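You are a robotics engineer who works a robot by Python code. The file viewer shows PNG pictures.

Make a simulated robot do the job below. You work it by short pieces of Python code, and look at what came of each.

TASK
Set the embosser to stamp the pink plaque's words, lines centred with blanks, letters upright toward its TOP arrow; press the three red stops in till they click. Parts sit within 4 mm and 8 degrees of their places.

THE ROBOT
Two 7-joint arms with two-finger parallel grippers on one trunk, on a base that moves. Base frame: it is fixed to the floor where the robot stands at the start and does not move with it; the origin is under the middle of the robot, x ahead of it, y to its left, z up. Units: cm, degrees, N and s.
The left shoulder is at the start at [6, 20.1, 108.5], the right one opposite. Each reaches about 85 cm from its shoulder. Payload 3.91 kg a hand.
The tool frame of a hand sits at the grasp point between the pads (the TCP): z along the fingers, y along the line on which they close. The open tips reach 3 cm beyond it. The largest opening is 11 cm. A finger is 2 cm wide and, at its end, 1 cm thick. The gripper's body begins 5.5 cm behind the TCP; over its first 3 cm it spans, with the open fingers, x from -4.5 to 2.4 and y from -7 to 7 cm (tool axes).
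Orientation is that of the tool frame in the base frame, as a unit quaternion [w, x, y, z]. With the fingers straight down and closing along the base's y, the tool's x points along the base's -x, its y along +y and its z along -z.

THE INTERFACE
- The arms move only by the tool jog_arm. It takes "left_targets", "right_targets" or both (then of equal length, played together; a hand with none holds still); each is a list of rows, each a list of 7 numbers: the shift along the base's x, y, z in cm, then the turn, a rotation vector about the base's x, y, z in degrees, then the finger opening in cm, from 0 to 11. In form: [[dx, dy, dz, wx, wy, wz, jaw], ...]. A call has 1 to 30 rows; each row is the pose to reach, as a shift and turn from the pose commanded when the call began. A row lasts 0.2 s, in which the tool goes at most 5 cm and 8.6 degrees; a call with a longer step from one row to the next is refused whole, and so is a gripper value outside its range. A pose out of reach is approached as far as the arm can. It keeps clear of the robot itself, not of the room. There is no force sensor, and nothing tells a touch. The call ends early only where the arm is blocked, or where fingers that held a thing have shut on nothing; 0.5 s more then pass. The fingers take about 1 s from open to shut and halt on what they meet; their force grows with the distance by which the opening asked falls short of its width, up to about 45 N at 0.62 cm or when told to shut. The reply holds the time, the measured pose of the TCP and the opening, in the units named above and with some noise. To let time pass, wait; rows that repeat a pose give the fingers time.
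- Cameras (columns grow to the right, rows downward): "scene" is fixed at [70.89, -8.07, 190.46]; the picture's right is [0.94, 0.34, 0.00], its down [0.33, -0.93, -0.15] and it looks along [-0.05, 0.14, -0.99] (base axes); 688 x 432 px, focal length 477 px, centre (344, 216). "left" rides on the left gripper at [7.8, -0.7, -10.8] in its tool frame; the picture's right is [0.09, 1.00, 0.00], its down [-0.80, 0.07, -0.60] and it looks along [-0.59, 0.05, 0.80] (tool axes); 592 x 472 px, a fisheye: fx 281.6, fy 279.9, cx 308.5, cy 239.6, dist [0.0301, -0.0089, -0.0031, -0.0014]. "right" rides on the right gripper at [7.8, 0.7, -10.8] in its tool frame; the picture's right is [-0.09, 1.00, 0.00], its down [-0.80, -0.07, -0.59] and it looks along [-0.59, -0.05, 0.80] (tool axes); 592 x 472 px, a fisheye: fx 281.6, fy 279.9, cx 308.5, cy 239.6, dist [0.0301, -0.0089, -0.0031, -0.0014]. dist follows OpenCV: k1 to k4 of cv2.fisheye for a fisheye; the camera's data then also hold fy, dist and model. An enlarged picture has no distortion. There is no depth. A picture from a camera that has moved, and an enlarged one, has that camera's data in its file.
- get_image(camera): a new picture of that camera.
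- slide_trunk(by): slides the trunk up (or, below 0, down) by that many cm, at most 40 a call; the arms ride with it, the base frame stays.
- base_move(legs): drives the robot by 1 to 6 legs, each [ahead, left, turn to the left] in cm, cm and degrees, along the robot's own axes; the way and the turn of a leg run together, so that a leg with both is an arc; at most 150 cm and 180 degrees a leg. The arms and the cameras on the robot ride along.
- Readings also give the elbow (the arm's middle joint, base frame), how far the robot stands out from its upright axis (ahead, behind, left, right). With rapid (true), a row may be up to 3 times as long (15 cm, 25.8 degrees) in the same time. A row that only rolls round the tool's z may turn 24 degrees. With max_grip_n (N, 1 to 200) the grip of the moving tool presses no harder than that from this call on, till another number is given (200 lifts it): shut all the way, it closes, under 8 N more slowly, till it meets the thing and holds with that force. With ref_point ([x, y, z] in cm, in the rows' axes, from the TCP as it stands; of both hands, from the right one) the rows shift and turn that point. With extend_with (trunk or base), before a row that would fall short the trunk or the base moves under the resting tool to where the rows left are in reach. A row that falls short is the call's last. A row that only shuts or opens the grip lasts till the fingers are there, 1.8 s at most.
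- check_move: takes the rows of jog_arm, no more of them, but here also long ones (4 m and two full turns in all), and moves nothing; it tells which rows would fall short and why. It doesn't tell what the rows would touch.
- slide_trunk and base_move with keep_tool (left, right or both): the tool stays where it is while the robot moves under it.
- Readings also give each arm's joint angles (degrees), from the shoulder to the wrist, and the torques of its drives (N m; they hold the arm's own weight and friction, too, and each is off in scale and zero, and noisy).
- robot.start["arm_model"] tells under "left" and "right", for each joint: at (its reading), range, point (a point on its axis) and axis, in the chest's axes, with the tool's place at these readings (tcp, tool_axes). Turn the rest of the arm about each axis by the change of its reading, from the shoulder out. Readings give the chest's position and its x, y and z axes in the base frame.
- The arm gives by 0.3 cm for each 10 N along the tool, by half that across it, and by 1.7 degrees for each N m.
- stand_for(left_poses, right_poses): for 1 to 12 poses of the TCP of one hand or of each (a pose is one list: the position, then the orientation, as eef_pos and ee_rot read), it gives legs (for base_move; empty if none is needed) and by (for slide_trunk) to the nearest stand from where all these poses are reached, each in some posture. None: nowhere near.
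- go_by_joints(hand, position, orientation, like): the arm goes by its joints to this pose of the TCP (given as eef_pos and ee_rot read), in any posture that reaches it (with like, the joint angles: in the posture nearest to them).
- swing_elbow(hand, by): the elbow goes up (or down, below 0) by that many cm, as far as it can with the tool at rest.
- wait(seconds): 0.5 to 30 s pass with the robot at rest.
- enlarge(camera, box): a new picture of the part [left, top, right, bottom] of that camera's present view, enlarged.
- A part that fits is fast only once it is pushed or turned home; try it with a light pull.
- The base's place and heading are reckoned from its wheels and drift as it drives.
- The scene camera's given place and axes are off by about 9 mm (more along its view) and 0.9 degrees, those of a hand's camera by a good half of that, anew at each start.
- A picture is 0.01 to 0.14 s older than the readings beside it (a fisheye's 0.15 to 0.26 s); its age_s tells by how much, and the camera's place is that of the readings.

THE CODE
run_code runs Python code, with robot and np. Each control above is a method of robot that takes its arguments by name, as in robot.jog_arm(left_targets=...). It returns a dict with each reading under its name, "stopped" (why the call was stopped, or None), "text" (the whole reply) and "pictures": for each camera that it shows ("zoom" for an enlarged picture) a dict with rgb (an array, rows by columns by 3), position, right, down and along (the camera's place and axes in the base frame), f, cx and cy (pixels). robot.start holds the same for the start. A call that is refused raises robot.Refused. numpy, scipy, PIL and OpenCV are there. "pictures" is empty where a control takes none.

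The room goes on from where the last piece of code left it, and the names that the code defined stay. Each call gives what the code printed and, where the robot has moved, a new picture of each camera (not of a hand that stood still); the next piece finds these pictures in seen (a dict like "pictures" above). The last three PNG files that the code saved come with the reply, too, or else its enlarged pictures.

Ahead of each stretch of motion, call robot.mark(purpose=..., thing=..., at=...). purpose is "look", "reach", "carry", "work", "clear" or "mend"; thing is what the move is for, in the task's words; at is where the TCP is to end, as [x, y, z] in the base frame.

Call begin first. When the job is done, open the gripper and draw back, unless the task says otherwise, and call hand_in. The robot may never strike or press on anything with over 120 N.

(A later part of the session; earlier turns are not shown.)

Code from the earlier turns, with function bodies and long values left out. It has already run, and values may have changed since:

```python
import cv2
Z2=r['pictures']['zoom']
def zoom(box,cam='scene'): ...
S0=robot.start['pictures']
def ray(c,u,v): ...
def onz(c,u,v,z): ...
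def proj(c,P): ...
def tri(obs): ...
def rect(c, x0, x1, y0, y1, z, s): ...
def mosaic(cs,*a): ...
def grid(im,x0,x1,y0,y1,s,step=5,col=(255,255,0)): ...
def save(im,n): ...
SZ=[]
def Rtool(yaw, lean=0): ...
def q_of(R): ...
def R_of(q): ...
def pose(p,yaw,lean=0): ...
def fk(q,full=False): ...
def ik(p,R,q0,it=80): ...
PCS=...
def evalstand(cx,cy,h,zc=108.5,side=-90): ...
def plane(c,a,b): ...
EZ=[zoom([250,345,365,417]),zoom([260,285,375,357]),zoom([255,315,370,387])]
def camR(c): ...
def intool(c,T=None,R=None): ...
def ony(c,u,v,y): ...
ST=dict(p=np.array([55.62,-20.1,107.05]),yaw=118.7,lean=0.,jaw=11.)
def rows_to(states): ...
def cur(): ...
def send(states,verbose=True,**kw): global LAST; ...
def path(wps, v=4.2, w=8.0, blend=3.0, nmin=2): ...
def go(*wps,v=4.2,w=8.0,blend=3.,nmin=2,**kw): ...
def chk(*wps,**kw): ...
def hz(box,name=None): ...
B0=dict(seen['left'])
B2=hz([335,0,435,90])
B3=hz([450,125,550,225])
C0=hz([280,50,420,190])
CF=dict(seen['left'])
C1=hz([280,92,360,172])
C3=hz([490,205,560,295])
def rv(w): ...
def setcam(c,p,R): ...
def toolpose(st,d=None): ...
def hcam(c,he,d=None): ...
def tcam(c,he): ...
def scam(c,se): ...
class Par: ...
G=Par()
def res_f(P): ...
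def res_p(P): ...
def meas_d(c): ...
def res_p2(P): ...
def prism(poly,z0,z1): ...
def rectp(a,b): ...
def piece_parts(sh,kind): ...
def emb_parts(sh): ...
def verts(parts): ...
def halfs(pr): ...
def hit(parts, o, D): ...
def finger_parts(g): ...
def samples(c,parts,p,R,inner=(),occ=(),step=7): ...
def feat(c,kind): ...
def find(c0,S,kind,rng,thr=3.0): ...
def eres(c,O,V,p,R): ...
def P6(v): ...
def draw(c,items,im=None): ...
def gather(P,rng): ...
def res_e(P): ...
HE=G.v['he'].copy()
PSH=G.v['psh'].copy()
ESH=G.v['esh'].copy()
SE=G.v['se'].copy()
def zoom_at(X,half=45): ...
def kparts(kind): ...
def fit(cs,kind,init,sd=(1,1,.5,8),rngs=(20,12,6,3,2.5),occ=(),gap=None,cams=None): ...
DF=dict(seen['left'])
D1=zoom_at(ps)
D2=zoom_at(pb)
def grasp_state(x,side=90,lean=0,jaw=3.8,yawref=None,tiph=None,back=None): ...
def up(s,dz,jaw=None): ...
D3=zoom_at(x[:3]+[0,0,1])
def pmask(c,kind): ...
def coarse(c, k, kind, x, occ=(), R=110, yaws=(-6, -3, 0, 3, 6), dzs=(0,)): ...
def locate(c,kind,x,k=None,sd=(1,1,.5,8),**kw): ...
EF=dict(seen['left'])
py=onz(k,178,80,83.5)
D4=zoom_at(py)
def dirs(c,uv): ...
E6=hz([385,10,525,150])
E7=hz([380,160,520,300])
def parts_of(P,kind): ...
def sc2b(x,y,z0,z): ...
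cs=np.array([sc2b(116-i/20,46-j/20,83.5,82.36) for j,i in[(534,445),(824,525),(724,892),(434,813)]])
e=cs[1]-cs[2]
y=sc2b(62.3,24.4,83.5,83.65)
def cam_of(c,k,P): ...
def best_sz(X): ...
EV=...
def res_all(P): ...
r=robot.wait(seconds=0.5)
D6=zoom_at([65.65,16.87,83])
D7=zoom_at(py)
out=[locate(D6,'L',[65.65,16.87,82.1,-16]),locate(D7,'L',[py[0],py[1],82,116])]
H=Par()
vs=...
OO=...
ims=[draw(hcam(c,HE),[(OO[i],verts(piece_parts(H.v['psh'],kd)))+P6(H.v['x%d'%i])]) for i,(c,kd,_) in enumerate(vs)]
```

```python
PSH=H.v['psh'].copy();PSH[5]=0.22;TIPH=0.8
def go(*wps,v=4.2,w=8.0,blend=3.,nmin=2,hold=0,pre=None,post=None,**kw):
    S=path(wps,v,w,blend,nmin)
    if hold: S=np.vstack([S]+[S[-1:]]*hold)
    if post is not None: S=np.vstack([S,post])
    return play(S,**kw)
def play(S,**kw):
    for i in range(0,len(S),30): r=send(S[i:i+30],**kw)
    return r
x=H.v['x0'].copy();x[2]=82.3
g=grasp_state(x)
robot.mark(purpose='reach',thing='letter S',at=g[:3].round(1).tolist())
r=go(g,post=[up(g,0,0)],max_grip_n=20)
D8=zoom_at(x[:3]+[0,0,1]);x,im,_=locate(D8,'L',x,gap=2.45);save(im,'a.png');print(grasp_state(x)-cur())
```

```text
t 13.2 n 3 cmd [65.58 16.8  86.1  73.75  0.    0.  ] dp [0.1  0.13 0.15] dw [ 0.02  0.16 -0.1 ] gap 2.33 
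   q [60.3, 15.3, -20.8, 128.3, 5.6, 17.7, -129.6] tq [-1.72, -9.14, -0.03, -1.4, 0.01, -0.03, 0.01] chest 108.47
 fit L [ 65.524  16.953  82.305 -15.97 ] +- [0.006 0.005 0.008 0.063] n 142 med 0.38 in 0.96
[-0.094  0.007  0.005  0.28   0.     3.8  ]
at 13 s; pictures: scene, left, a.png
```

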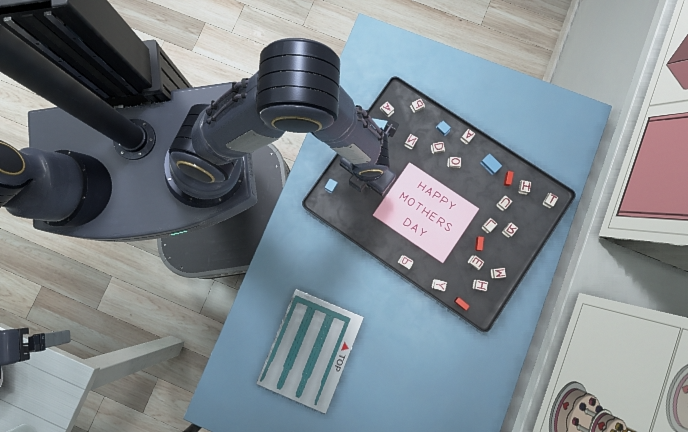

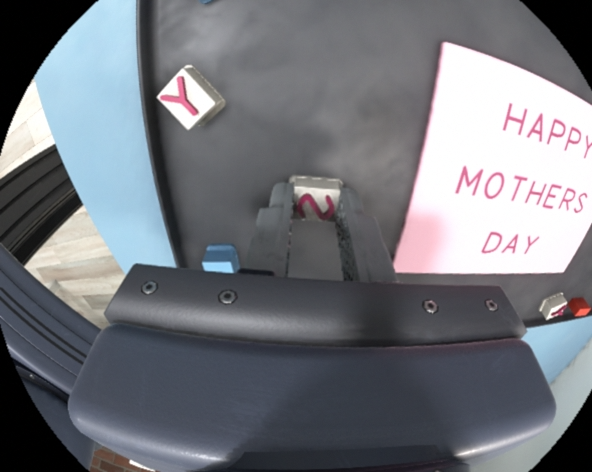

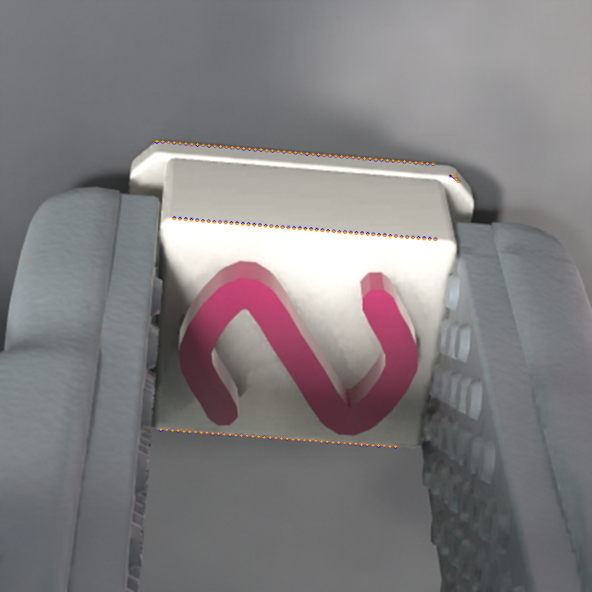

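```python
def finger_parts(g):
    o=[]
    for s in(1,-1):
        for th,z0,z1,a in((1.12,1.0,3.03,1.0),(1.7,-6,1.5,1.02)):
            y0,y1=sorted((s*(g/2-0.03),s*(g/2+th)));o.append(prism([(a,y0),(a,y1),(-a,y1),(-a,y0)],z0,z1))
    o.append(prism([(2.5,-8),(2.5,8),(-5,8),(-5,-8)],-8,-5.45));return o
def hold_of(x): return dict(off=rv([0,0,-x[3]])@(ST['p']-x[:3]),dyaw=(ST['yaw']-x[3]+180)%360-180,lean=ST['lean'])
def piece_of(h,s=None):
    s=cur() if s is None else s;a=s[3]-h['dyaw'];return np.r_[s[:3]-rv([0,0,a])@h['off'],a]
LANE={1:1,2:0,3:-1}
def e2w(v,E=None):
    E=EMB if E is None else E;p,R=P6(E);return p+R@np.array(v,float)
def w2e(X,E=None):
    E=EMB if E is None else E;p,R=P6(E);return R.T@(np.array(X[:3])-p)
def place_state(h,lane,Y,dz,jaw=0,E=None,dx=0):
    E=EMB if E is None else E
    return np.r_[e2w([LANE[lane]*ESH[0]+dx,Y,dz],E)+rv([0,0,E[3]])@h['off'],E[3]+h['dyaw'],h['lean'],jaw]
x,im,_=fit([D8],'L',x+[.08,0,0,0],gap=2.45,rngs=(8,5,3,2.5));HOLD=hold_of(x);print(HOLD)
EMB=np.array([66.59,-14.07,82.6,-1.7])
hv=place_state(HOLD,2,-18.6,1.8)
robot.mark(purpose='carry',thing='letter S',at=place_state(HOLD,2,-13,0)[:3].round(1).tolist())
r=go(up(cur(),4.5),up(hv,2.5),hv,hold=1,blend=2.5)
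G1=hz([230,60,400,230]);G2=hz([200,0,440,150])
save(np.hstack([im,G1['rgb'],G2['rgb']]),'a.png')
```

```text
fit L [ 65.6    16.928  82.298 -15.964] +- [0.003 0.004 0.007 0.06 ] n 154 med 0.27 in 0.82
{'off': array([ 0.012, -0.127,  3.802]), 'dyaw': np.float64(89.71425868675846), 'lean': np.float64(0.0)}
t 16.9 n 17 cmd [ 66.05 -32.79  88.2   88.01   0.     0.  ] dp [ 0.01  0.11 -0.1 ] dw [-0.08  0.08  0.04] gap 2.33 
   q [-4.0, 49.6, -13.9, 82.1, -12.6, 47.9, -27.3] tq [-7.89, -14.92, 1.25, -4.99, -0.01, -0.08, -0.03] chest 108.4
at 17 s; pictures: scene, left, a.png
```

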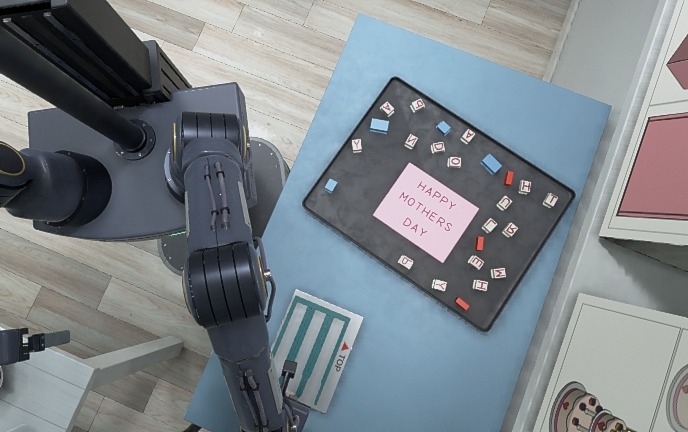

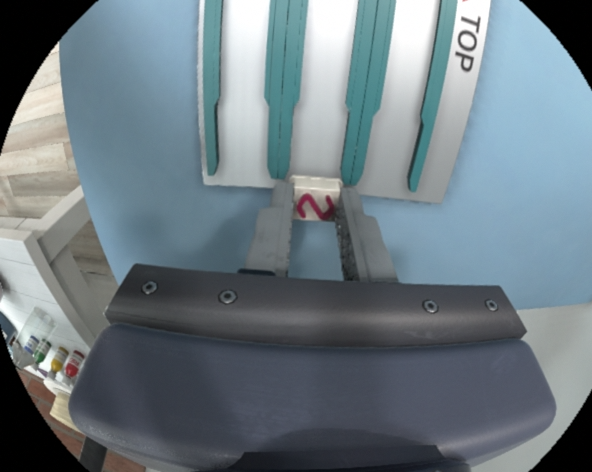

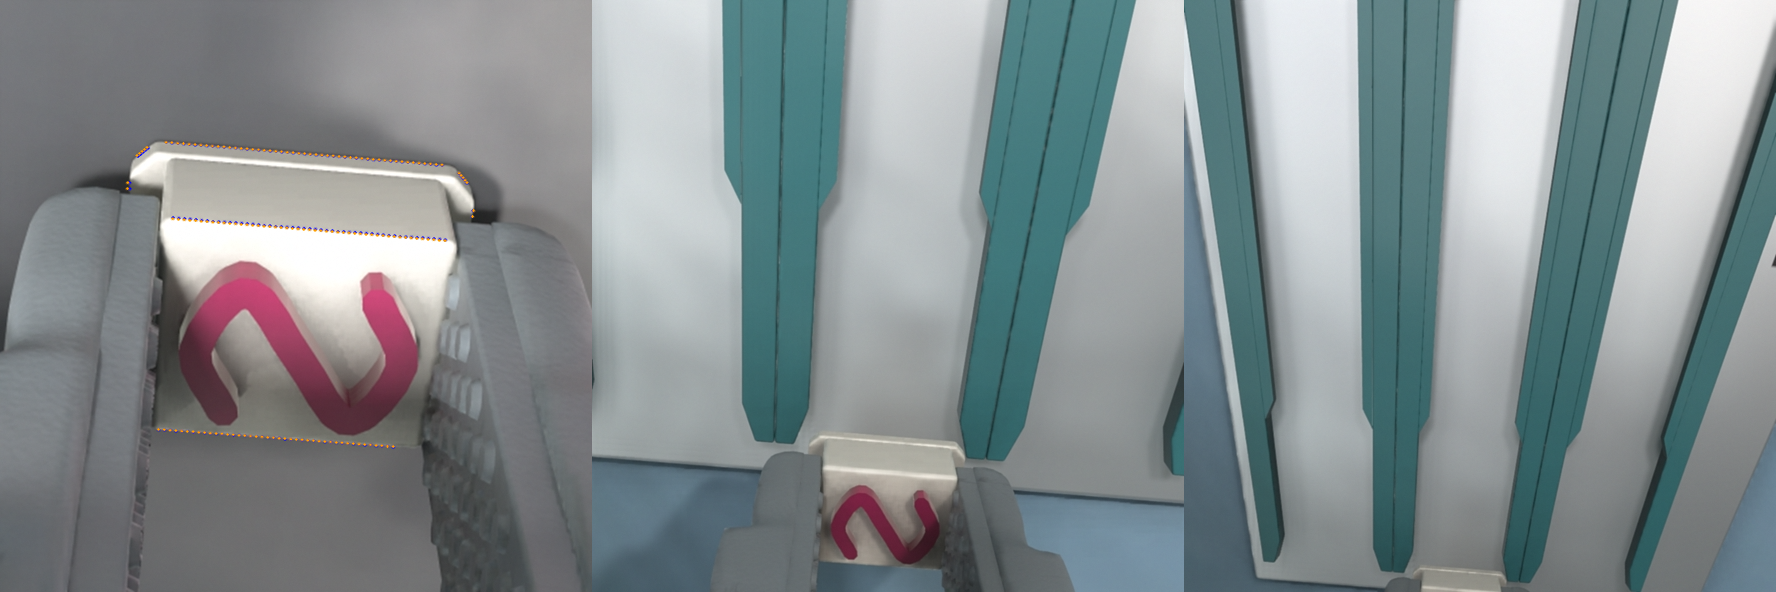

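```python
def held_occ(kind='L'):
    x=piece_of(HOLD);L=2.1 if kind=='b2' else (0.7 if kind=='stop' else 1.1)
    return [([prism(rectp(1.56,L),0,2.0)],)+P6(x)]
E1,im,_=fit([G1,G2],'teal',EMB,occ=held_occ(),gap=2.4,rngs=(25,15,8,4,2.5))
H=Par();H.add('esh',ESH,[.0005,.05,.05,.2,.2,.2,.2,.1,.05,.1,.1]);H.add('x',np.r_[E1,0,0],[1,1,1,3,2,2]);H.add('xs',[66.59,-14.068,82.535,-1.7],[1,1,1,3])
for rng in (6,4,2.5,2.5):
    pr=emb_parts(H.v['esh'])
    vv=[(c,hcam(c,HE),'x',held_occ()+[(finger_parts(2.4),)+toolpose(c['st'])]) for c in(G1,G2)]+[(c,scam(c,SE),'xs',[]) for c in EZ]
    OO=[find(c,samples(k,pr,*P6(H.v[n]),occ=oc,step=5),'teal',rng) for c,k,n,oc in vv]
    r=H.solve(lambda P:np.concatenate([eres(k,O,verts(emb_parts(P['esh'])),*P6(P[n])) for O,(c,k,n,oc) in zip(OO,vv)]))
for n in H.v: print(n,H.v[n],H.err[n])
print(np.median(abs(r)),meas_d(G1))
G3=zoom_at(piece_of(HOLD)[:3]+[0,0,1]);x,im3,_=fit([G3],'L',piece_of(HOLD),gap=2.45,rngs=(8,5,3,2.5));print(hold_of(x))
save(np.hstack([draw(vv[i][1],[(OO[i],verts(emb_parts(H.v['esh'])))+P6(H.v['x'])]) for i in(0,1)]+[im3]),'a.png')
```

```text
fit teal [ 66.544 -14.058  82.62   -1.676] +- [0.002 0.007 0.003 0.011] n 1154 med 0.25 in 0.94
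esh [ 4.438  1.538  1.251 13.702 14.225 17.836 18.647  1.818  1.262  0.522  0.312] [0.    0.001 0.001 0.015 0.016 0.019 0.01  0.007 0.006 0.012 0.014]
x [ 66.54  -13.911  82.602  -1.644  -0.1    -0.06 ] [0.003 0.01  0.021 0.012 0.064 0.041]
xs [ 66.59  -14.088  82.546  -1.703] [0.002 0.005 0.025 0.009]
0.24822092682917457 [-0.115  0.012  0.067 -0.049  0.268 -0.037]
 fit L [ 66.044 -32.685  84.351  -1.656] +- [0.003 0.004 0.008 0.061] n 144 med 0.26 in 0.97
{'off': array([ 0.006, -0.103,  3.851]), 'dyaw': np.float64(89.67045714467326), 'lean': np.float64(0.0)}
at 17 s; pictures: a.png
```

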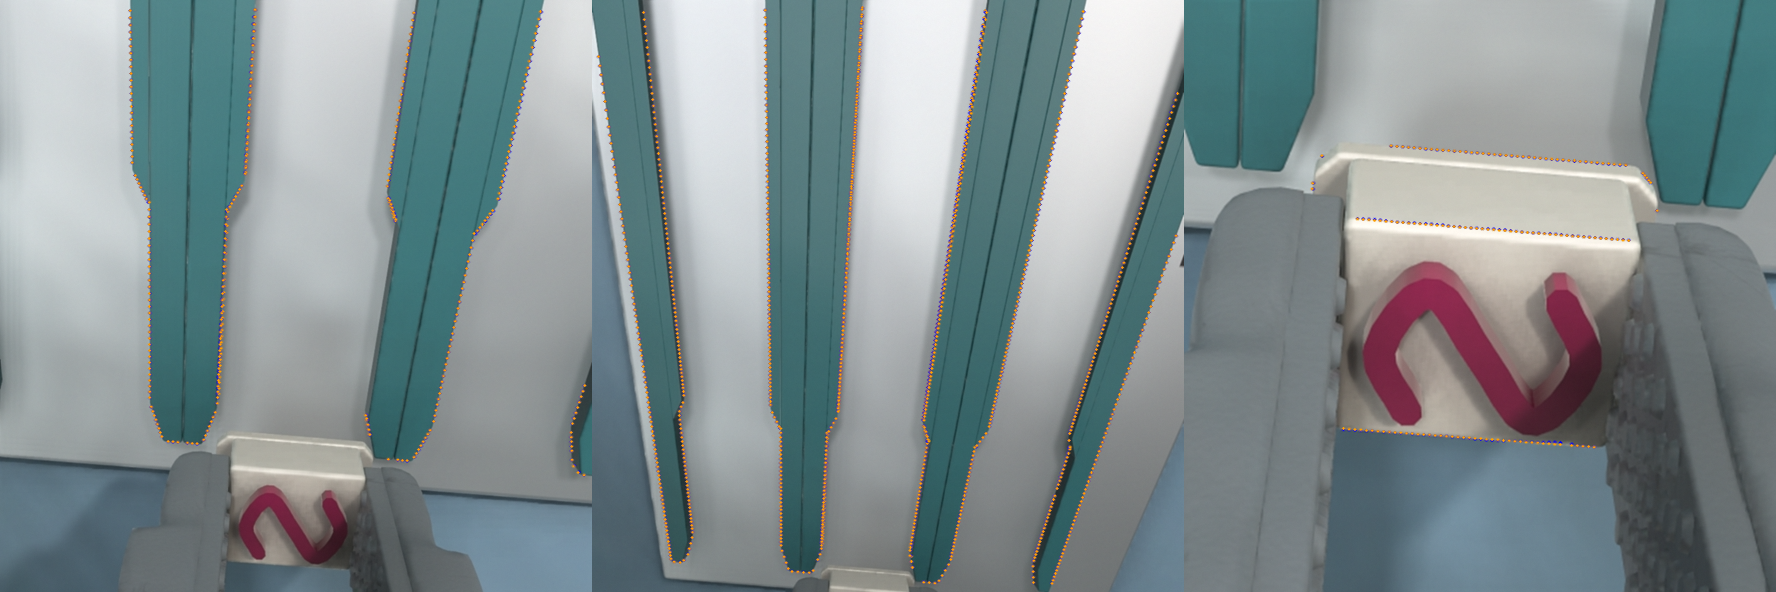

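```python
ESH=H.v['esh'].copy();EMB=H.v['x'][:4].copy();HOLD['off']=np.array([.008,-.12,3.82])
PLACED={1:[],2:[],3:[]}
def placed_occ():
    o=[]
    for l,v in PLACED.items():
        if v: o.append(prism([(LANE[l]*ESH[0]+x,y) for x,y in[(1.3,-14.3),(1.3,0),(-1.3,0),(-1.3,-14.3)]],0,1.9))
        if 'stop' in v: o.append(prism([(LANE[l]*ESH[0]+x,y) for x,y in[(1.6,-15.7),(1.6,-14),(-1.6,-14),(-1.6,-15.7)]],0,2.2))
    return [(o,)+P6(EMB)] if o else []
def see_emb(kind='L',gap=2.4,rngs=(20,12,6,3,2.5)):
    cs=[hz([230,60,400,230]),hz([170,20,470,220])]
    E,im,q=fit(cs,'teal',EMB,occ=(held_occ(kind) if kind else [])+placed_occ(),gap=gap,rngs=rngs)
    print('  emb change',E-EMB, 'piece in emb',w2e(piece_of(HOLD),E) if kind else '');return E,im,q
r=go(place_state(HOLD,2,-19.0,0.0),place_state(HOLD,2,-15.6,-0.02),v=1.5,blend=0.4,hold=1)
E,im,_=see_emb();G3=zoom_at(piece_of(HOLD)[:3]+[0,0,1]);x,im3,_=fit([G3],'L',piece_of(HOLD),gap=2.45,rngs=(8,5,3,2.5));print(hold_of(x))
save(np.hstack([im,G3['rgb']]),'a.png')
```

```text
t 18.5 n 7 cmd [ 66.1  -29.62  86.4   88.07   0.     0.  ] dp [-0.12 -0.05  0.16] dw [-0.24 -0.08  0.15] gap 2.33 
   q [-2.3, 47.8, -14.5, 88.7, -13.5, 42.3, -28.2] tq [-6.3, -12.52, 0.6, -2.89, -0.04, 0.27, -0.01] chest 108.4
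 fit teal [ 66.597 -13.777  82.52   -1.709] +- [0.002 0.01  0.003 0.012] n 1003 med 0.25 in 0.93
  emb change [ 0.056  0.133 -0.082 -0.064] piece in emb [ -0.035 -15.735   0.062]
 fit L [ 66.1   -29.54   82.513  -1.755] +- [0.003 0.004 0.008 0.052] n 153 med 0.22 in 0.91
{'off': array([-0.   , -0.084,  3.889]), 'dyaw': np.float64(89.82517186347104), 'lean': np.float64(0.0)}
at 19 s; pictures: scene, left, a.png
```

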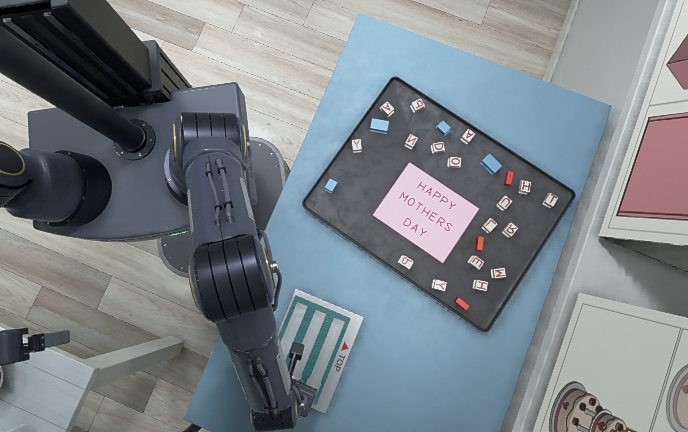

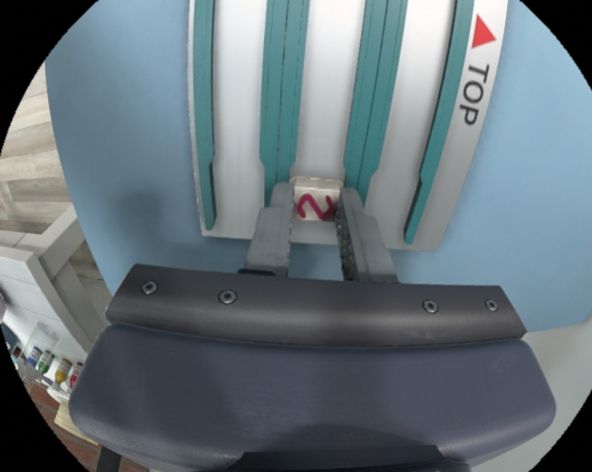

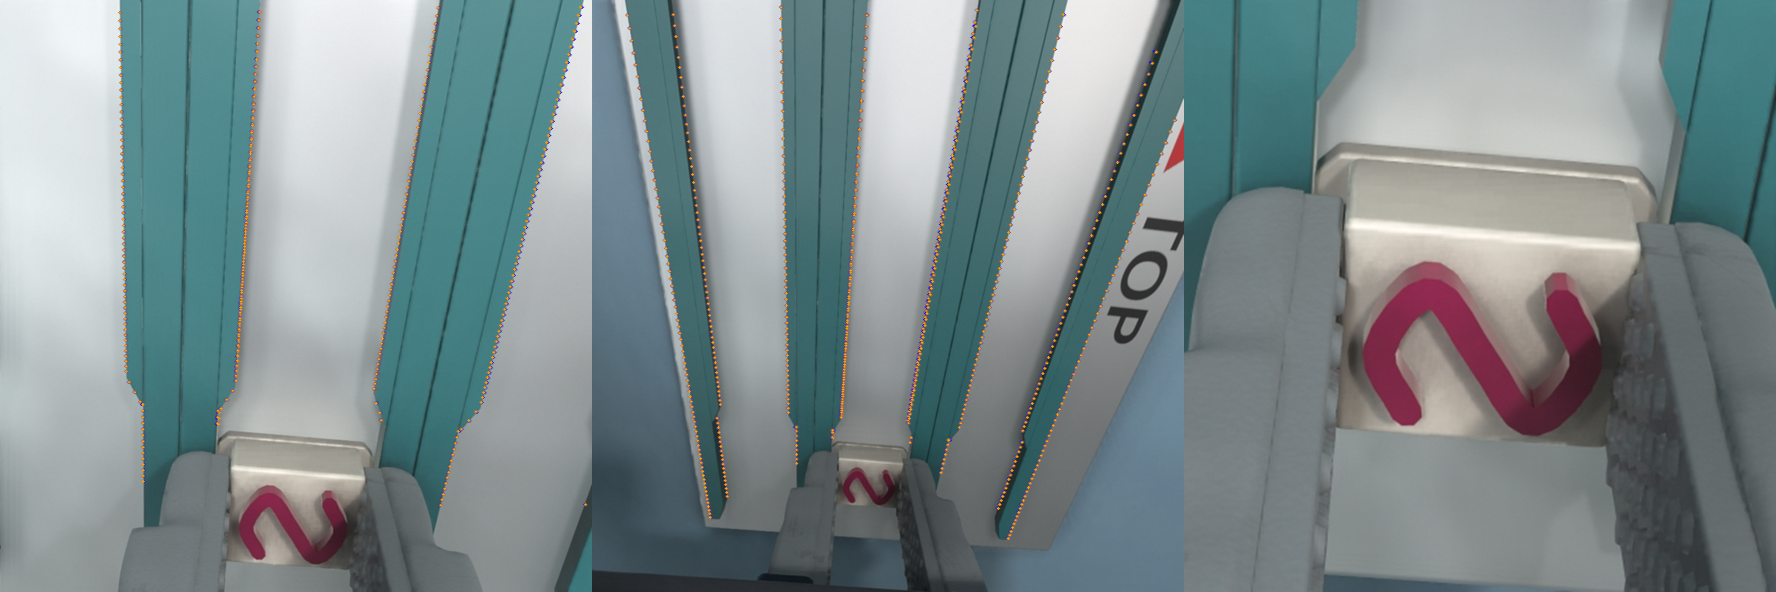

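```python
ES0=H.v['xs'].copy()
def emb_scene():
    c=zoom([260,285,375,357]);E,im,q=fit([c],'teal',ES0,sd=(1,1,.0001,3),cams=[scam(c,SE)],rngs=(10,5,2.5));print('  scene: emb moved',E-ES0);return im
emb_scene()
r=go(place_state(HOLD,2,-12.9,-0.03,dx=0.02),v=1.5,hold=1)
E,im,_=see_emb();G3=zoom_at(piece_of(HOLD)[:3]+[0,0,1]);emb_scene()
save(np.hstack([im,G3['rgb']]),'a.png')
```

```text
fit teal [ 66.591 -14.077  82.546  -1.783] +- [0.003 0.003 0.    0.028] n 380 med 0.25 in 0.98
  scene: emb moved [ 0.001  0.011  0.    -0.081]
t 19.9 n 6 cmd [ 66.19 -26.93  86.39  88.07   0.     0.  ] dp [-0.07 -0.02  0.19] dw [-0.16  0.   -0.01] gap 2.33 
   q [-1.0, 44.9, -15.0, 93.7, -14.2, 39.7, -29.5] tq [-4.82, -11.79, 0.37, -3.39, -0.11, 0.19, -0.03] chest 108.4
 fit teal [ 66.574 -13.846  82.508  -1.641] +- [0.002 0.029 0.003 0.013] n 832 med 0.25 in 0.92
  emb change [ 0.034  0.064 -0.094  0.003] piece in emb [ -0.013 -12.965   0.064]
 fit teal [ 66.592 -14.076  82.546  -1.795] +- [0.003 0.003 0.    0.032] n 331 med 0.25 in 0.99
  scene: emb moved [ 0.003  0.012  0.    -0.092]
at 20 s; pictures: scene, left, a.png
```

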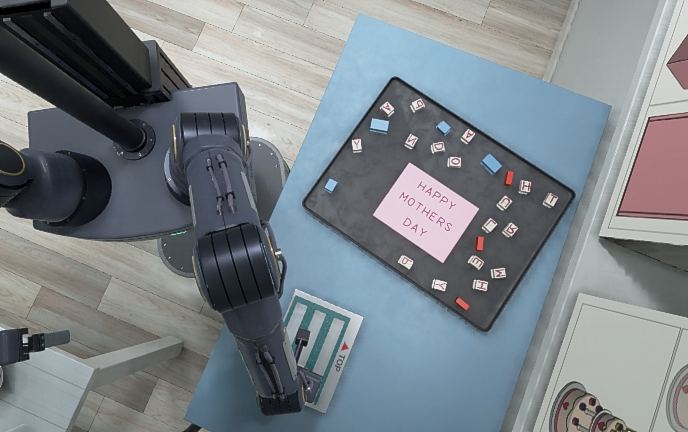

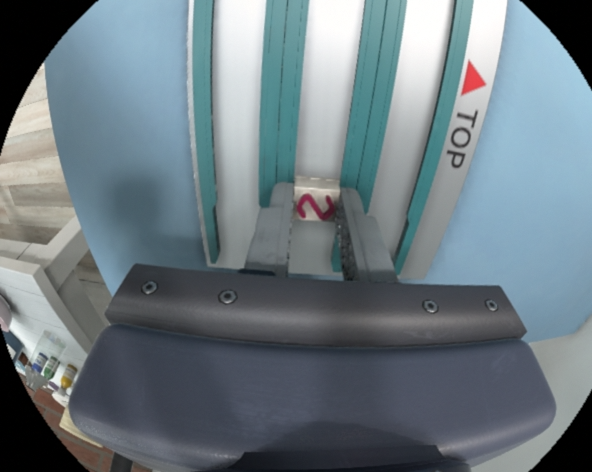

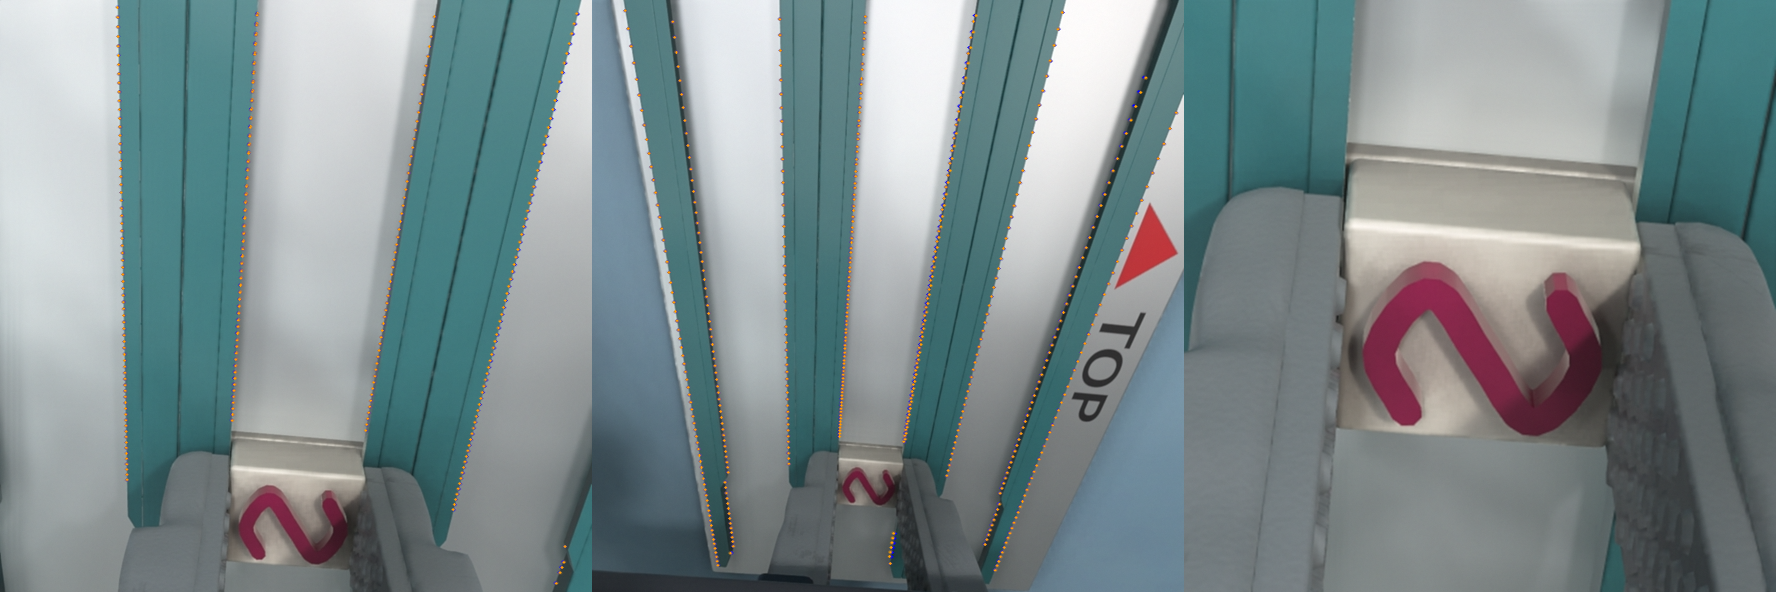

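```python
PCS.update(N=(74.25,29.55,85),U=(99.05,22.75,70),L=(97.35,16.8,65))
KIND={n:('stop' if n.startswith('st') else 'b1' if n.startswith('b1') else 'b2' if n.startswith('b2') else 'L') for n in PCS}
POS={};tiles=[]
def scene_locate(n,x0,c=None):
    if c is None:
        u,v=proj(scam(S0['scene'],SE),np.r_[x0[:2],83.2])[0];c=zoom([u-48,v-30,u+48,v+30])
    k=scam(c,SE);y=coarse(c,k,KIND[n],x0,R=25);x,im,q=fit([c],KIND[n],y,sd=(1,1,.0001,8),rngs=(4,2.5,2),cams=[k])
    u,v=proj(k,x[:3]+[0,0,1])[0].astype(int);im=np.pad(im,((70,70),(70,70),(0,0)))[v:v+140,u:u+140];return x,cv2.resize(im,None,fx=1.5,fy=1.5)
for n,(x,y,a) in PCS.items():
    if n=='S': continue
    p=sc2b(x,y,83.5,83.95 if KIND[n]=='stop' else 83.65);print(n,end='')
    POS[n],im=scene_locate(n,[p[0],p[1],82.15,a+.9],best_sz(p));cv2.putText(im,n,(3,15),0,.5,(255,255,0),1);tiles.append(im)
save(np.vstack([np.hstack(tiles[i:i+6]) for i in range(0,24,6)]),'a.png')
im=mosaic([scam(c,SE) for c in SZ],53,114,-10,46,83.0,20)
for n,x in POS.items():
    if n in 'NUL': continue
    p,R=P6(x)
    for s in(1,-1):
        q=np.array([p+R@[s*a,b-.15,0] for a,b in[(1.8,-1),(2.9,-1),(2.9,1),(1.8,1)]]);cv2.polylines(im,[np.c_[(46-q[:,1])*20,(114-q[:,0])*20].round().astype(np.int32)],True,(0,255,0) if s>0 else (255,255,0),1)
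save(im,'b.png')
```

```text
T fit L [106.702  27.661  82.15   79.187] +- [0.005 0.009 0.    0.391] n 40 med 0.21 in 1.0
H1 fit L [100.301  28.593  82.15   98.315] +- [0.005 0.006 0.    0.355] n 62 med 0.24 in 0.92
st1 fit stop [96.179 29.081 82.15  96.821] +- [0.006 0.009 0.    0.392] n 50 med 0.75 in 0.74
R fit L [ 100.166   18.012   82.15  -109.535] +- [0.005 0.007 0.    0.327] n 80 med 0.53 in 0.92
M fit L [ 100.768    7.813   82.15  -153.844] +- [0.007 0.006 0.    0.38 ] n 47 med 0.26 in 0.85
H2 fit L [97.837  3.858 82.15   9.191] +- [0.006 0.005 0.    0.331] n 81 med 0.51 in 0.75
E fit L [ 95.321   8.29   82.15  163.763] +- [0.006 0.005 0.    0.349] n 73 med 0.45 in 0.82
st2 fit stop [ 94.596  12.522  82.15  102.237] +- [0.006 0.008 0.    0.347] n 57 med 0.56 in 0.79
st3 fit stop [ 95.072  -1.47   82.15  -18.866] +- [0.009 0.006 0.    0.329] n 55 med 0.48 in 0.91
Y1 fit L [89.266  0.682 82.15   6.214] +- [0.006 0.005 0.    0.313] n 84 med 0.52 in 0.94
P1 fit L [ 80.573   2.995  82.15  168.74 ] +- [0.005 0.005 0.    0.35 ] n 59 med 0.24 in 0.98
b1a fit b1 [58.601 13.398 82.15  80.266] +- [0.005 0.006 0.    0.334] n 81 med 0.37 in 0.88
Y2 fit L [ 60.825  24.437  82.15  115.547] +- [0.006 0.007 0.    0.359] n 70 med 0.46 in 0.89
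b2a fit b2 [64.136 30.778 82.15  99.692] +- [0.006 0.005 0.    0.219] n 69 med 0.25 in 0.97
A1 fit L [ 64.473  35.266  82.15  -26.423] +- [0.005 0.006 0.    0.351] n 67 med 0.25 in 0.97
P2 fit L [70.919 38.556 82.15  48.328] +- [0.007 0.007 0.    0.372] n 64 med 0.35 in 0.77
b1b fit b1 [ 78.378  35.411  82.15  -24.05 ] +- [0.006 0.006 0.    0.394] n 66 med 0.33 in 0.95
D fit L [  78.762   30.496   82.15  -149.498] +- [0.006 0.005 0.    0.335] n 80 med 0.26 in 0.7
O fit L [83.467 28.504 82.15  15.705] +- [0.006 0.005 0.    0.346] n 75 med 0.39 in 0.81
A2 fit L [  84.345   35.518   82.15  -108.728] +- [0.007 0.009 0.    0.418] n 33 med 0.25 in 1.0
b2b fit b2 [91.461 31.095 82.15  63.87 ] +- [0.004 0.005 0.    0.188] n 90 med 0.19 in 0.99
N fit L [72.363 29.777 82.15  80.558] +- [0.005 0.007 0.    0.328] n 69 med 0.27 in 0.9
U fit L [97.081 23.45  82.15  68.544] +- [0.005 0.008 0.    0.307] n 78 med 0.5 in 0.92
L fit L [95.505 17.361 82.15  67.225] +- [0.005 0.007 0.    0.302] n 77 med 0.48 in 0.91
at 20 s; pictures: a.png, b.png
```

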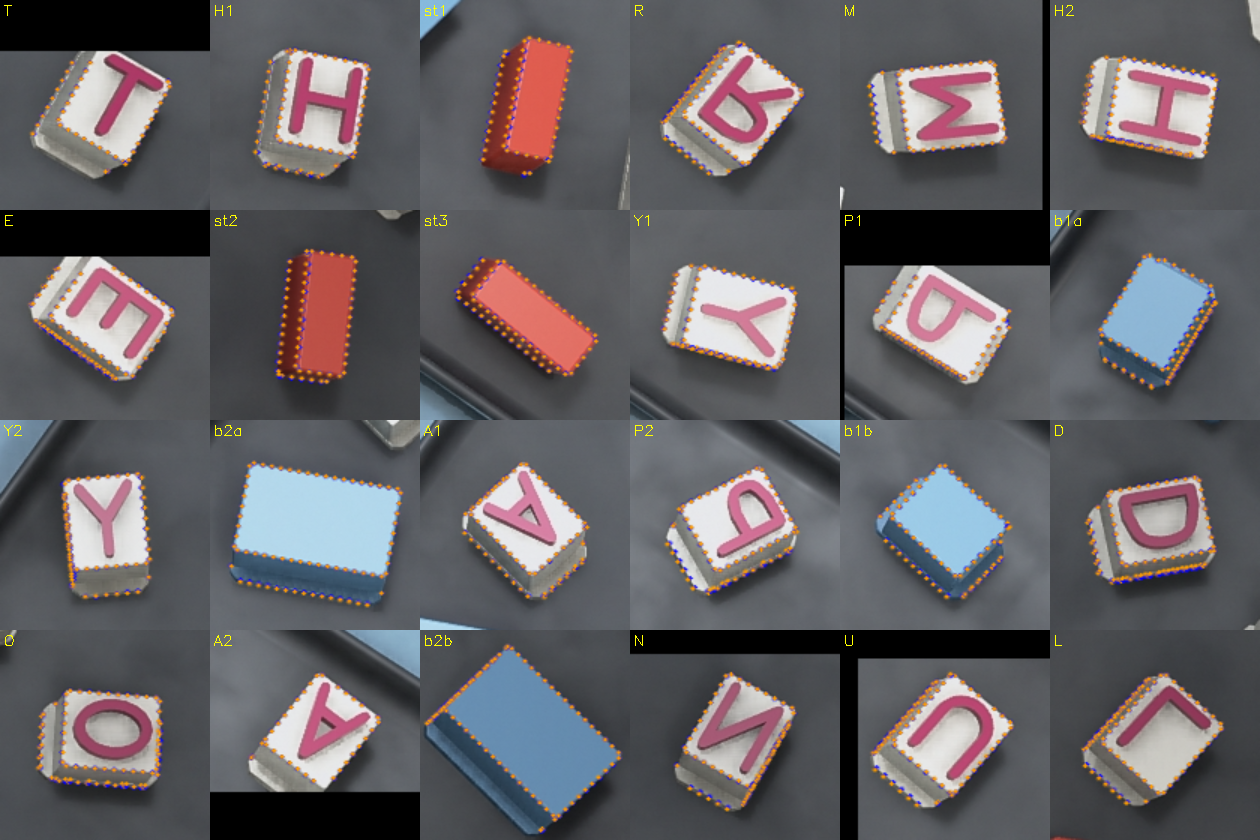

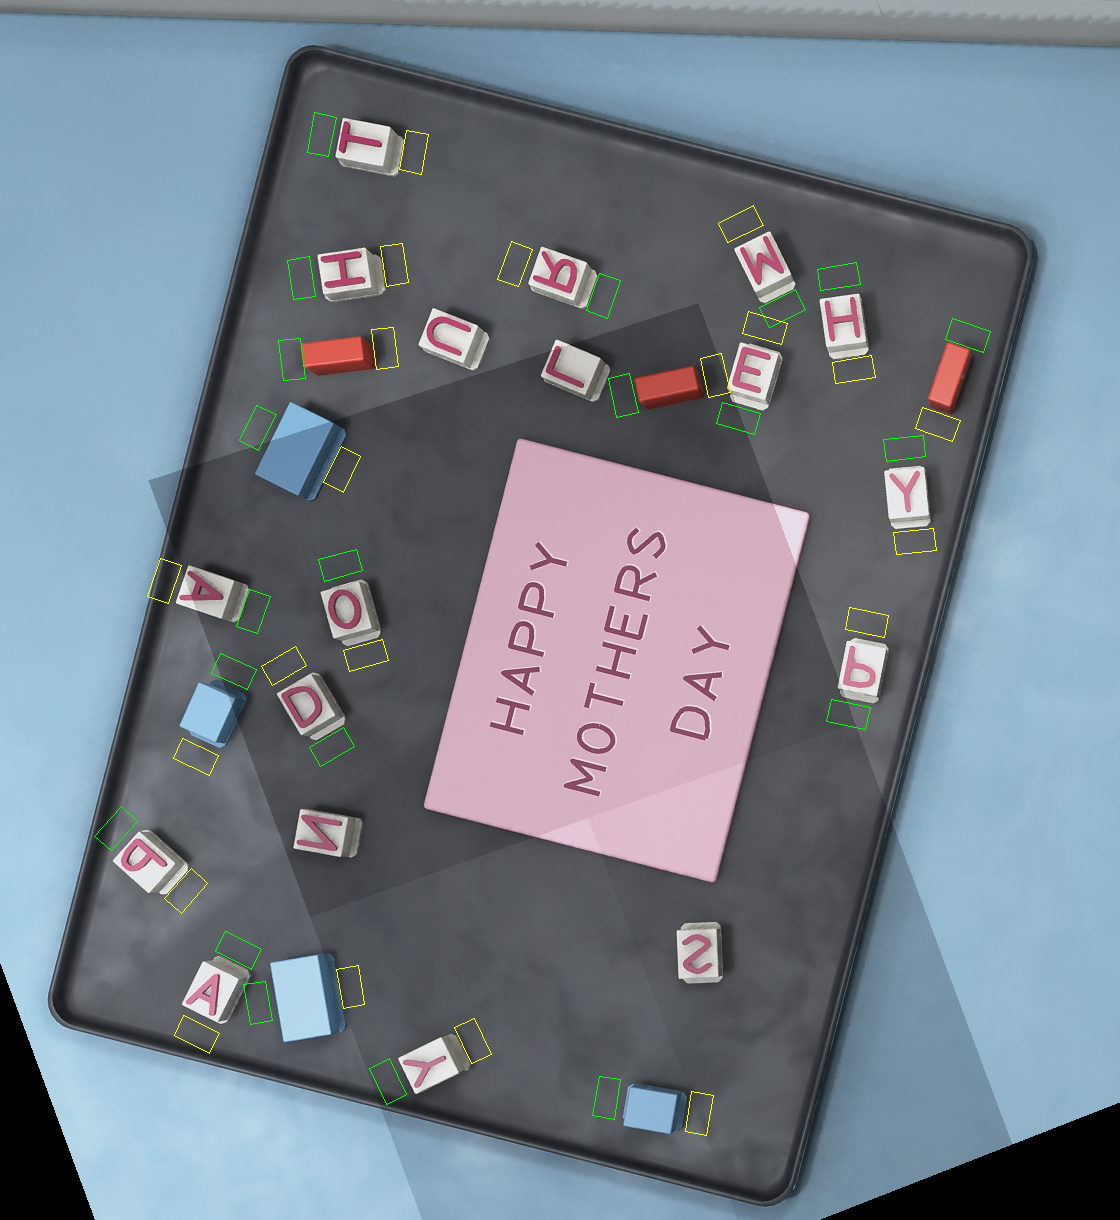

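```python
JAW=3.6
def approach(n,side,yawref,lean=0,release=True,jaw=JAW,hover=2.6,tiph=None,back=None,label=None,via=(),rj=3.4):
    global CURP
    x0=POS[n];x,im=scene_locate(n,x0)
    if np.linalg.norm(x[:2]-x0[:2])>0.3: print('scene differs or is hidden',x-x0)
    x=x0;CURP=dict(n=n,side=side,lean=lean,jaw=jaw,tiph=tiph,back=back,kind=KIND[n],label=label or 'letter '+n[0],x=x)
    g=grasp_state(x,side,lean,jaw,yawref,tiph,back);wps=[up(cur(),4.5,rj)]+list(via)+[up(g,5.2),up(g,hover)]
    S=path(wps,blend=2.5);S_=S[np.linspace(0,len(S)-1,min(30,len(S))).round().astype(int)]
    t=robot.check_move(left_targets=rows_to(S_))['text']
    if 'every row is in reach' not in t: raise RuntimeError(t)
    if release:
        robot.mark(purpose='clear',thing=LASTLABEL,at=wps[0][:3].round(1).tolist());send([up(cur(),0,rj)],verbose=False)
    robot.mark(purpose='reach',thing=CURP['label'],at=g[:3].round(1).tolist())
    go(*wps,blend=2.5,hold=1)
    return look_piece()
def gs(x): C=CURP;return grasp_state(x,C['side'],C['lean'],C['jaw'],None,C['tiph'],C['back'])
def look_piece(**kw):
    C=CURP;c=zoom_at(C['x'][:3]+[0,0,1],55 if C['kind']=='b2' else 45);x,im,q=locate(c,C['kind'],C['x'],**kw)
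    C['shift']=x-C['x'];C['q']=q;C['x']=x;C['c']=c;print('  shift',C['shift'],'to grasp',(gs(x)-cur())[:4]);return im
LASTLABEL='letter S';PLACED[2].append('S')
im=approach('R',-90,160);save(im,'a.png')
```

```text
fit L [ 100.176   18.005   82.15  -109.493] +- [0.004 0.006 0.    0.252] n 85 med 0.36 in 0.87
t 25.3 n 19 cmd [100.02  18.06  88.55 160.46   0.     3.6 ] dp [-0.1   0.09 -0.05] dw [-0.25 -0.07  0.08] gap 3.41 
   q [62.2, 55.0, -24.2, 34.8, 14.8, 73.1, -33.4] tq [-3.95, -19.55, -1.25, -6.42, -0.04, -0.07, 0.06] chest 108.48
 fit L [  99.675   17.467   82.346 -109.525] +- [0.003 0.001 0.008 0.054] n 226 med 0.25 in 0.92
  shift [-0.491 -0.545  0.196  0.01 ] to grasp [-0.491 -0.545 -2.404  0.01 ]
at 25 s; pictures: scene, left, a.png
```

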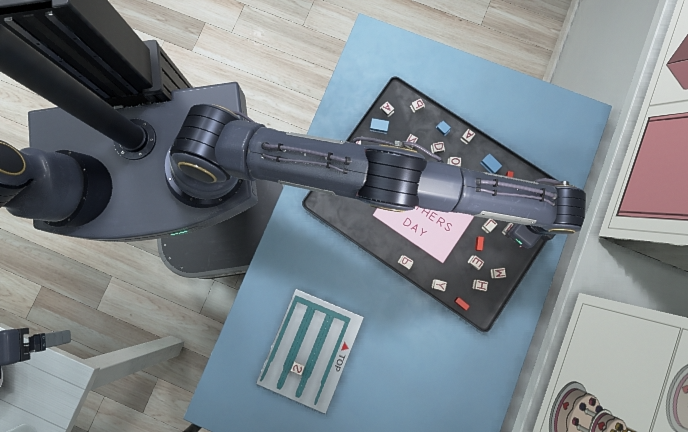

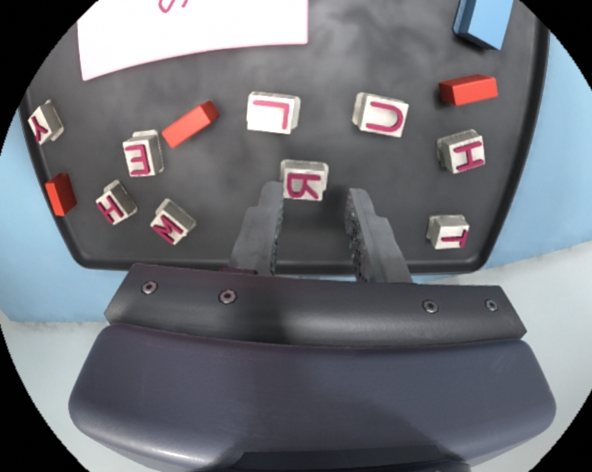

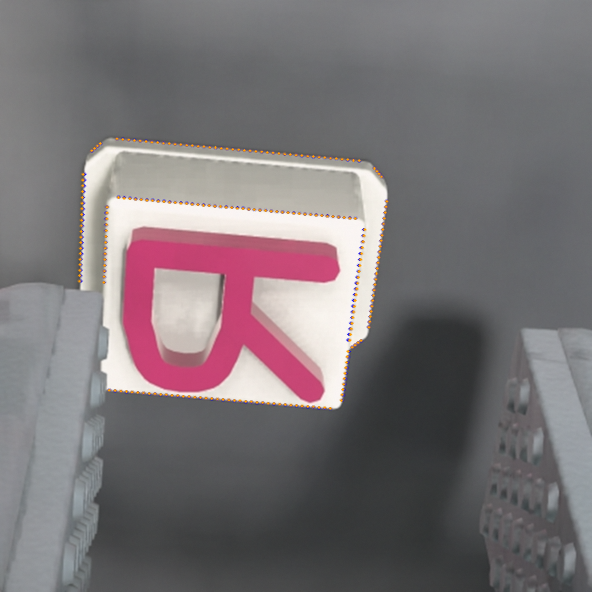

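```python
SPOS={n:v.copy() for n,v in POS.items()};VIEW={}
def survey(names,sh=None):
    ims=[]
    for n in names:
        x0=POS[n]+(CURP['shift']*[1,1,1,0] if sh is None else sh);c=zoom_at(x0[:3]+[0,0,1],45);print(n,end='')
        x,im,q=locate(c,KIND[n],x0,sd=(1,1,.003,8));VIEW[n]=(c,x)
        if q[0]>70 and q[1]>.6 and np.linalg.norm(x[:2]-x0[:2])<.8: POS[n]=x
        else: POS[n]=x0;print('   rejected')
        ims.append(cv2.resize(im,(296,296),interpolation=cv2.INTER_AREA))
    return np.hstack(ims)
save(survey(['E','H2','M','H1','T','st1','st2']),'b.png')
def descend():
    g=gs(CURP['x']);go(up(g,1.4),g,v=1.5,blend=.6,hold=1);im=look_piece()
    d=gs(CURP['x'])-cur();ok=np.linalg.norm(d[:2])<.18 and abs(d[2])<.13 and abs(d[3])<2 and CURP['q'][0]>90
    return ok,im
def inhand(x0):
    C=CURP;c=zoom_at(x0[:3]+[0,0,1],55 if C['kind']=='b2' else 45);C['ch']=c
    x,im,q=fit([c],C['kind'],x0,gap=3.05 if C['kind']=='stop' else 2.45,rngs=(10,6,3,2.5),sd=(.1,.1,.01,2));return x,im,q
def grip():
    global HOLD
    r=send([up(cur(),0,0)],verbose=False);print('  gap',r['left_finger_gap'])
    h=hold_of(CURP['x']);h['off'][0]=0.006*np.sign(CURP['side']);h['dyaw']=CURP['side']-0.28
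    x,im,q=inhand(piece_of(h));h2=hold_of(x);print('  hold',h['off'],h2['off'],round(h2['dyaw'],2));HOLD=h
    assert abs(r['left_finger_gap']-(2.95 if CURP['kind']=='stop' else 2.35))<.2 and np.abs(h['off']-h2['off']).max()<.15,'grip looks wrong'
    return im
ok,im=descend();ims=[im]
if ok: ims.append(grip())
save(np.hstack(ims),'a.png')
```

```text
E fit L [ 94.879   7.889  82.347 163.736] +- [0.001 0.002 0.003 0.088] n 169 med 0.26 in 0.92
H2 fit L [97.376  3.446 82.346  8.039] +- [0.002 0.004 0.003 0.121] n 129 med 0.37 in 0.91
M fit L [ 100.257    7.386   82.347 -154.014] +- [0.002 0.003 0.003 0.089] n 159 med 0.27 in 0.92
H1 fit L [99.78  27.963 82.348 98.414] +- [0.002 0.002 0.003 0.085] n 154 med 0.26 in 0.86
T fit L [106.129  27.045  82.347  78.986] +- [0.003 0.002 0.003 0.117] n 145 med 0.45 in 0.66
st1 fit stop [95.713 28.459 82.348 96.988] +- [0.001 0.002 0.003 0.078] n 157 med 0.25 in 0.72
st2 fit stop [ 94.164  12.045  82.347 101.917] +- [0.001 0.002 0.003 0.05 ] n 138 med 0.25 in 0.92
t 26.6 n 6 cmd [ 99.53  17.52  86.15 160.47   0.     3.6 ] dp [ 0.03  0.16 -0.14] dw [-0.23  0.04  0.07] gap 3.41 
   q [61.6, 55.9, -24.0, 38.0, 14.8, 69.2, -33.3] tq [-4.41, -19.46, -0.95, -6.29, 0.02, -0.08, 0.04] chest 108.48
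 fit L [  99.769   17.615   82.212 -109.634] +- [0.003 0.001 0.006 0.049] n 278 med 0.5 in 0.79
  shift [ 0.094  0.148 -0.135 -0.109] to grasp [ 0.094  0.148 -0.135 -0.109]
at 27 s; pictures: scene, left, a.png
```

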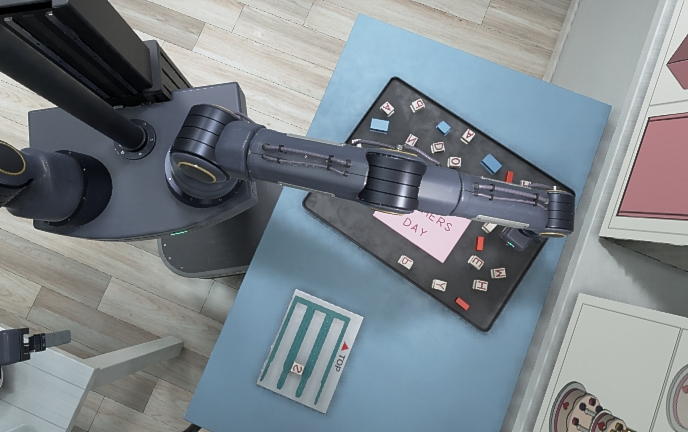

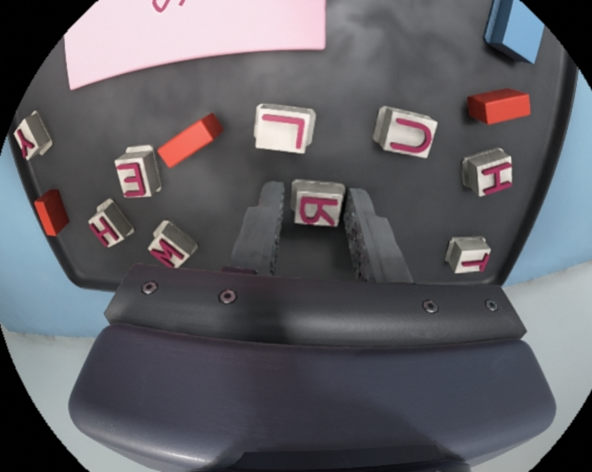

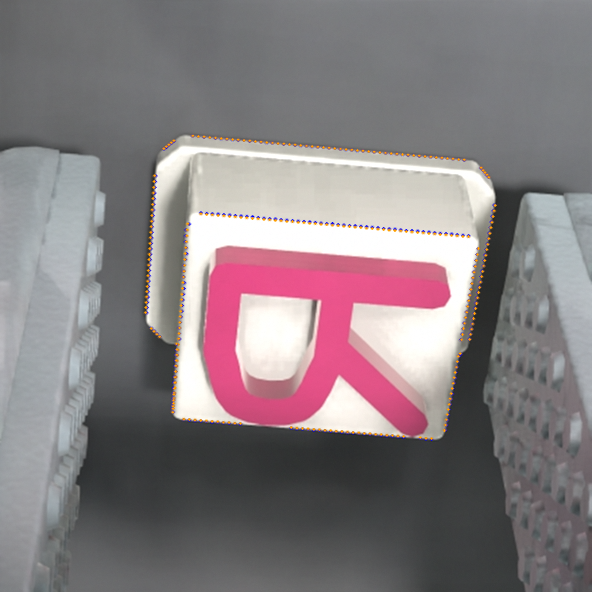

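```python
def descend():
    g=up(gs(CURP['x']),-.08);go(up(g,1.5),g,v=1.5,blend=.6,hold=1);im=look_piece()
    d=gs(CURP['x'])-cur();ok=np.linalg.norm(d[:2])<.35 and abs(d[2])<.25 and abs(d[3])<3 and CURP['q'][0]>90
    return ok,im
def grip():
    global HOLD
    g=gs(CURP['x']);d=rv([0,0,-CURP['x'][3]])@(g-cur())[:3]
    r=send([g,up(g,0,0)] if (abs(d[0])>.2 or abs(d[1])>.1 or abs(d[2])>.09) else [up(cur(),0,0)],verbose=False);print('  gap',r['left_finger_gap'])
    h=hold_of(CURP['x']);h['off'][0]=0.006*np.sign(CURP['side']);h['dyaw']=CURP['side']-0.28
    x,im,q=inhand(piece_of(h));h2=hold_of(x);print('  hold',h['off'],h2['off'],round(h2['dyaw'],2))
    bad=abs(r['left_finger_gap']-(2.95 if CURP['kind']=='stop' else 2.35))>.2 or np.abs(h['off']-h2['off']).max()>.17
    h['off'][1:]=h2['off'][1:];HOLD=h
    assert not bad,'grip looks wrong'
    return im
EMBS={}
def carry(lane,via=(),dz=1.2):
    global EMB
    C=CURP;C['lane']=lane;ex=1.0 if C['kind']=='b2' else 0
    EMB=EMBS.get((lane,C['side']),EMBS.get((2,C['side']),EMB))
    if HOLD['dyaw']<0: HOLD['dyaw']+=360
    hv=place_state(HOLD,lane,-18.8-ex,dz)
    robot.mark(purpose='carry',thing=C['label'],at=place_state(HOLD,lane,-13+ex,0)[:3].round(1).tolist())
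    r=go(up(cur(),4.5),*via,up(hv,3.2),hv,hold=1,blend=2.5)
    E,im,q=see_emb(C['kind'],rngs=(30,20,12,6,3,2.5));x,im3,q3=inhand(piece_of(HOLD));dh=hold_of(x)['off']-HOLD['off'];print('  slip',dh)
    ok=q[1]>.75 and q[0]>200 and np.abs(w2e(piece_of(HOLD),E)-w2e(piece_of(HOLD))).max()<.5 and abs(E[3]-EMB[3])<1 and np.abs(dh).max()<.12 and abs(r['left_finger_gap']-2.35)<.2
    C['E']=E;return ok,np.hstack([im,im3])
im0=grip();ok,im=carry(2);print(ok);save(im,'a.png')
```

```text
gap 2.32
 fit L [ 99.81   17.609  82.206 250.297] +- [0.004 0.003 0.009 0.06 ] n 106 med 0.25 in 1.0
  hold [-0.006 -0.15   3.8  ] [ 0.009 -0.19   3.805] -89.93
t 32.7 n 20 cmd [ 65.99 -32.89  87.61 268.08   0.     0.  ] dp [ 0.13 -0.09  0.  ] dw [-0.16  0.33 -0.18] gap 2.31 
   q [-24.8, 62.0, -52.3, 81.8, 32.3, 51.4, 122.7] tq [-8.19, -13.77, -2.82, -5.08, 0.09, -0.1, -0.03] chest 108.47
 fit teal [ 66.572 -13.803  82.546  -1.647] +- [0.064 0.053 0.013 0.227] n 39 med 0.15 in 0.92
  emb change [ 0.031  0.108 -0.056 -0.002] piece in emb [ -0.027 -18.908   1.256]
 fit L [ 65.992 -32.721  83.843  -2.065] +- [0.003 0.004 0.008 0.065] n 119 med 0.27 in 0.93
  slip [ 0.009  0.019 -0.041]
False
at 33 s; pictures: scene, left, a.png
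```

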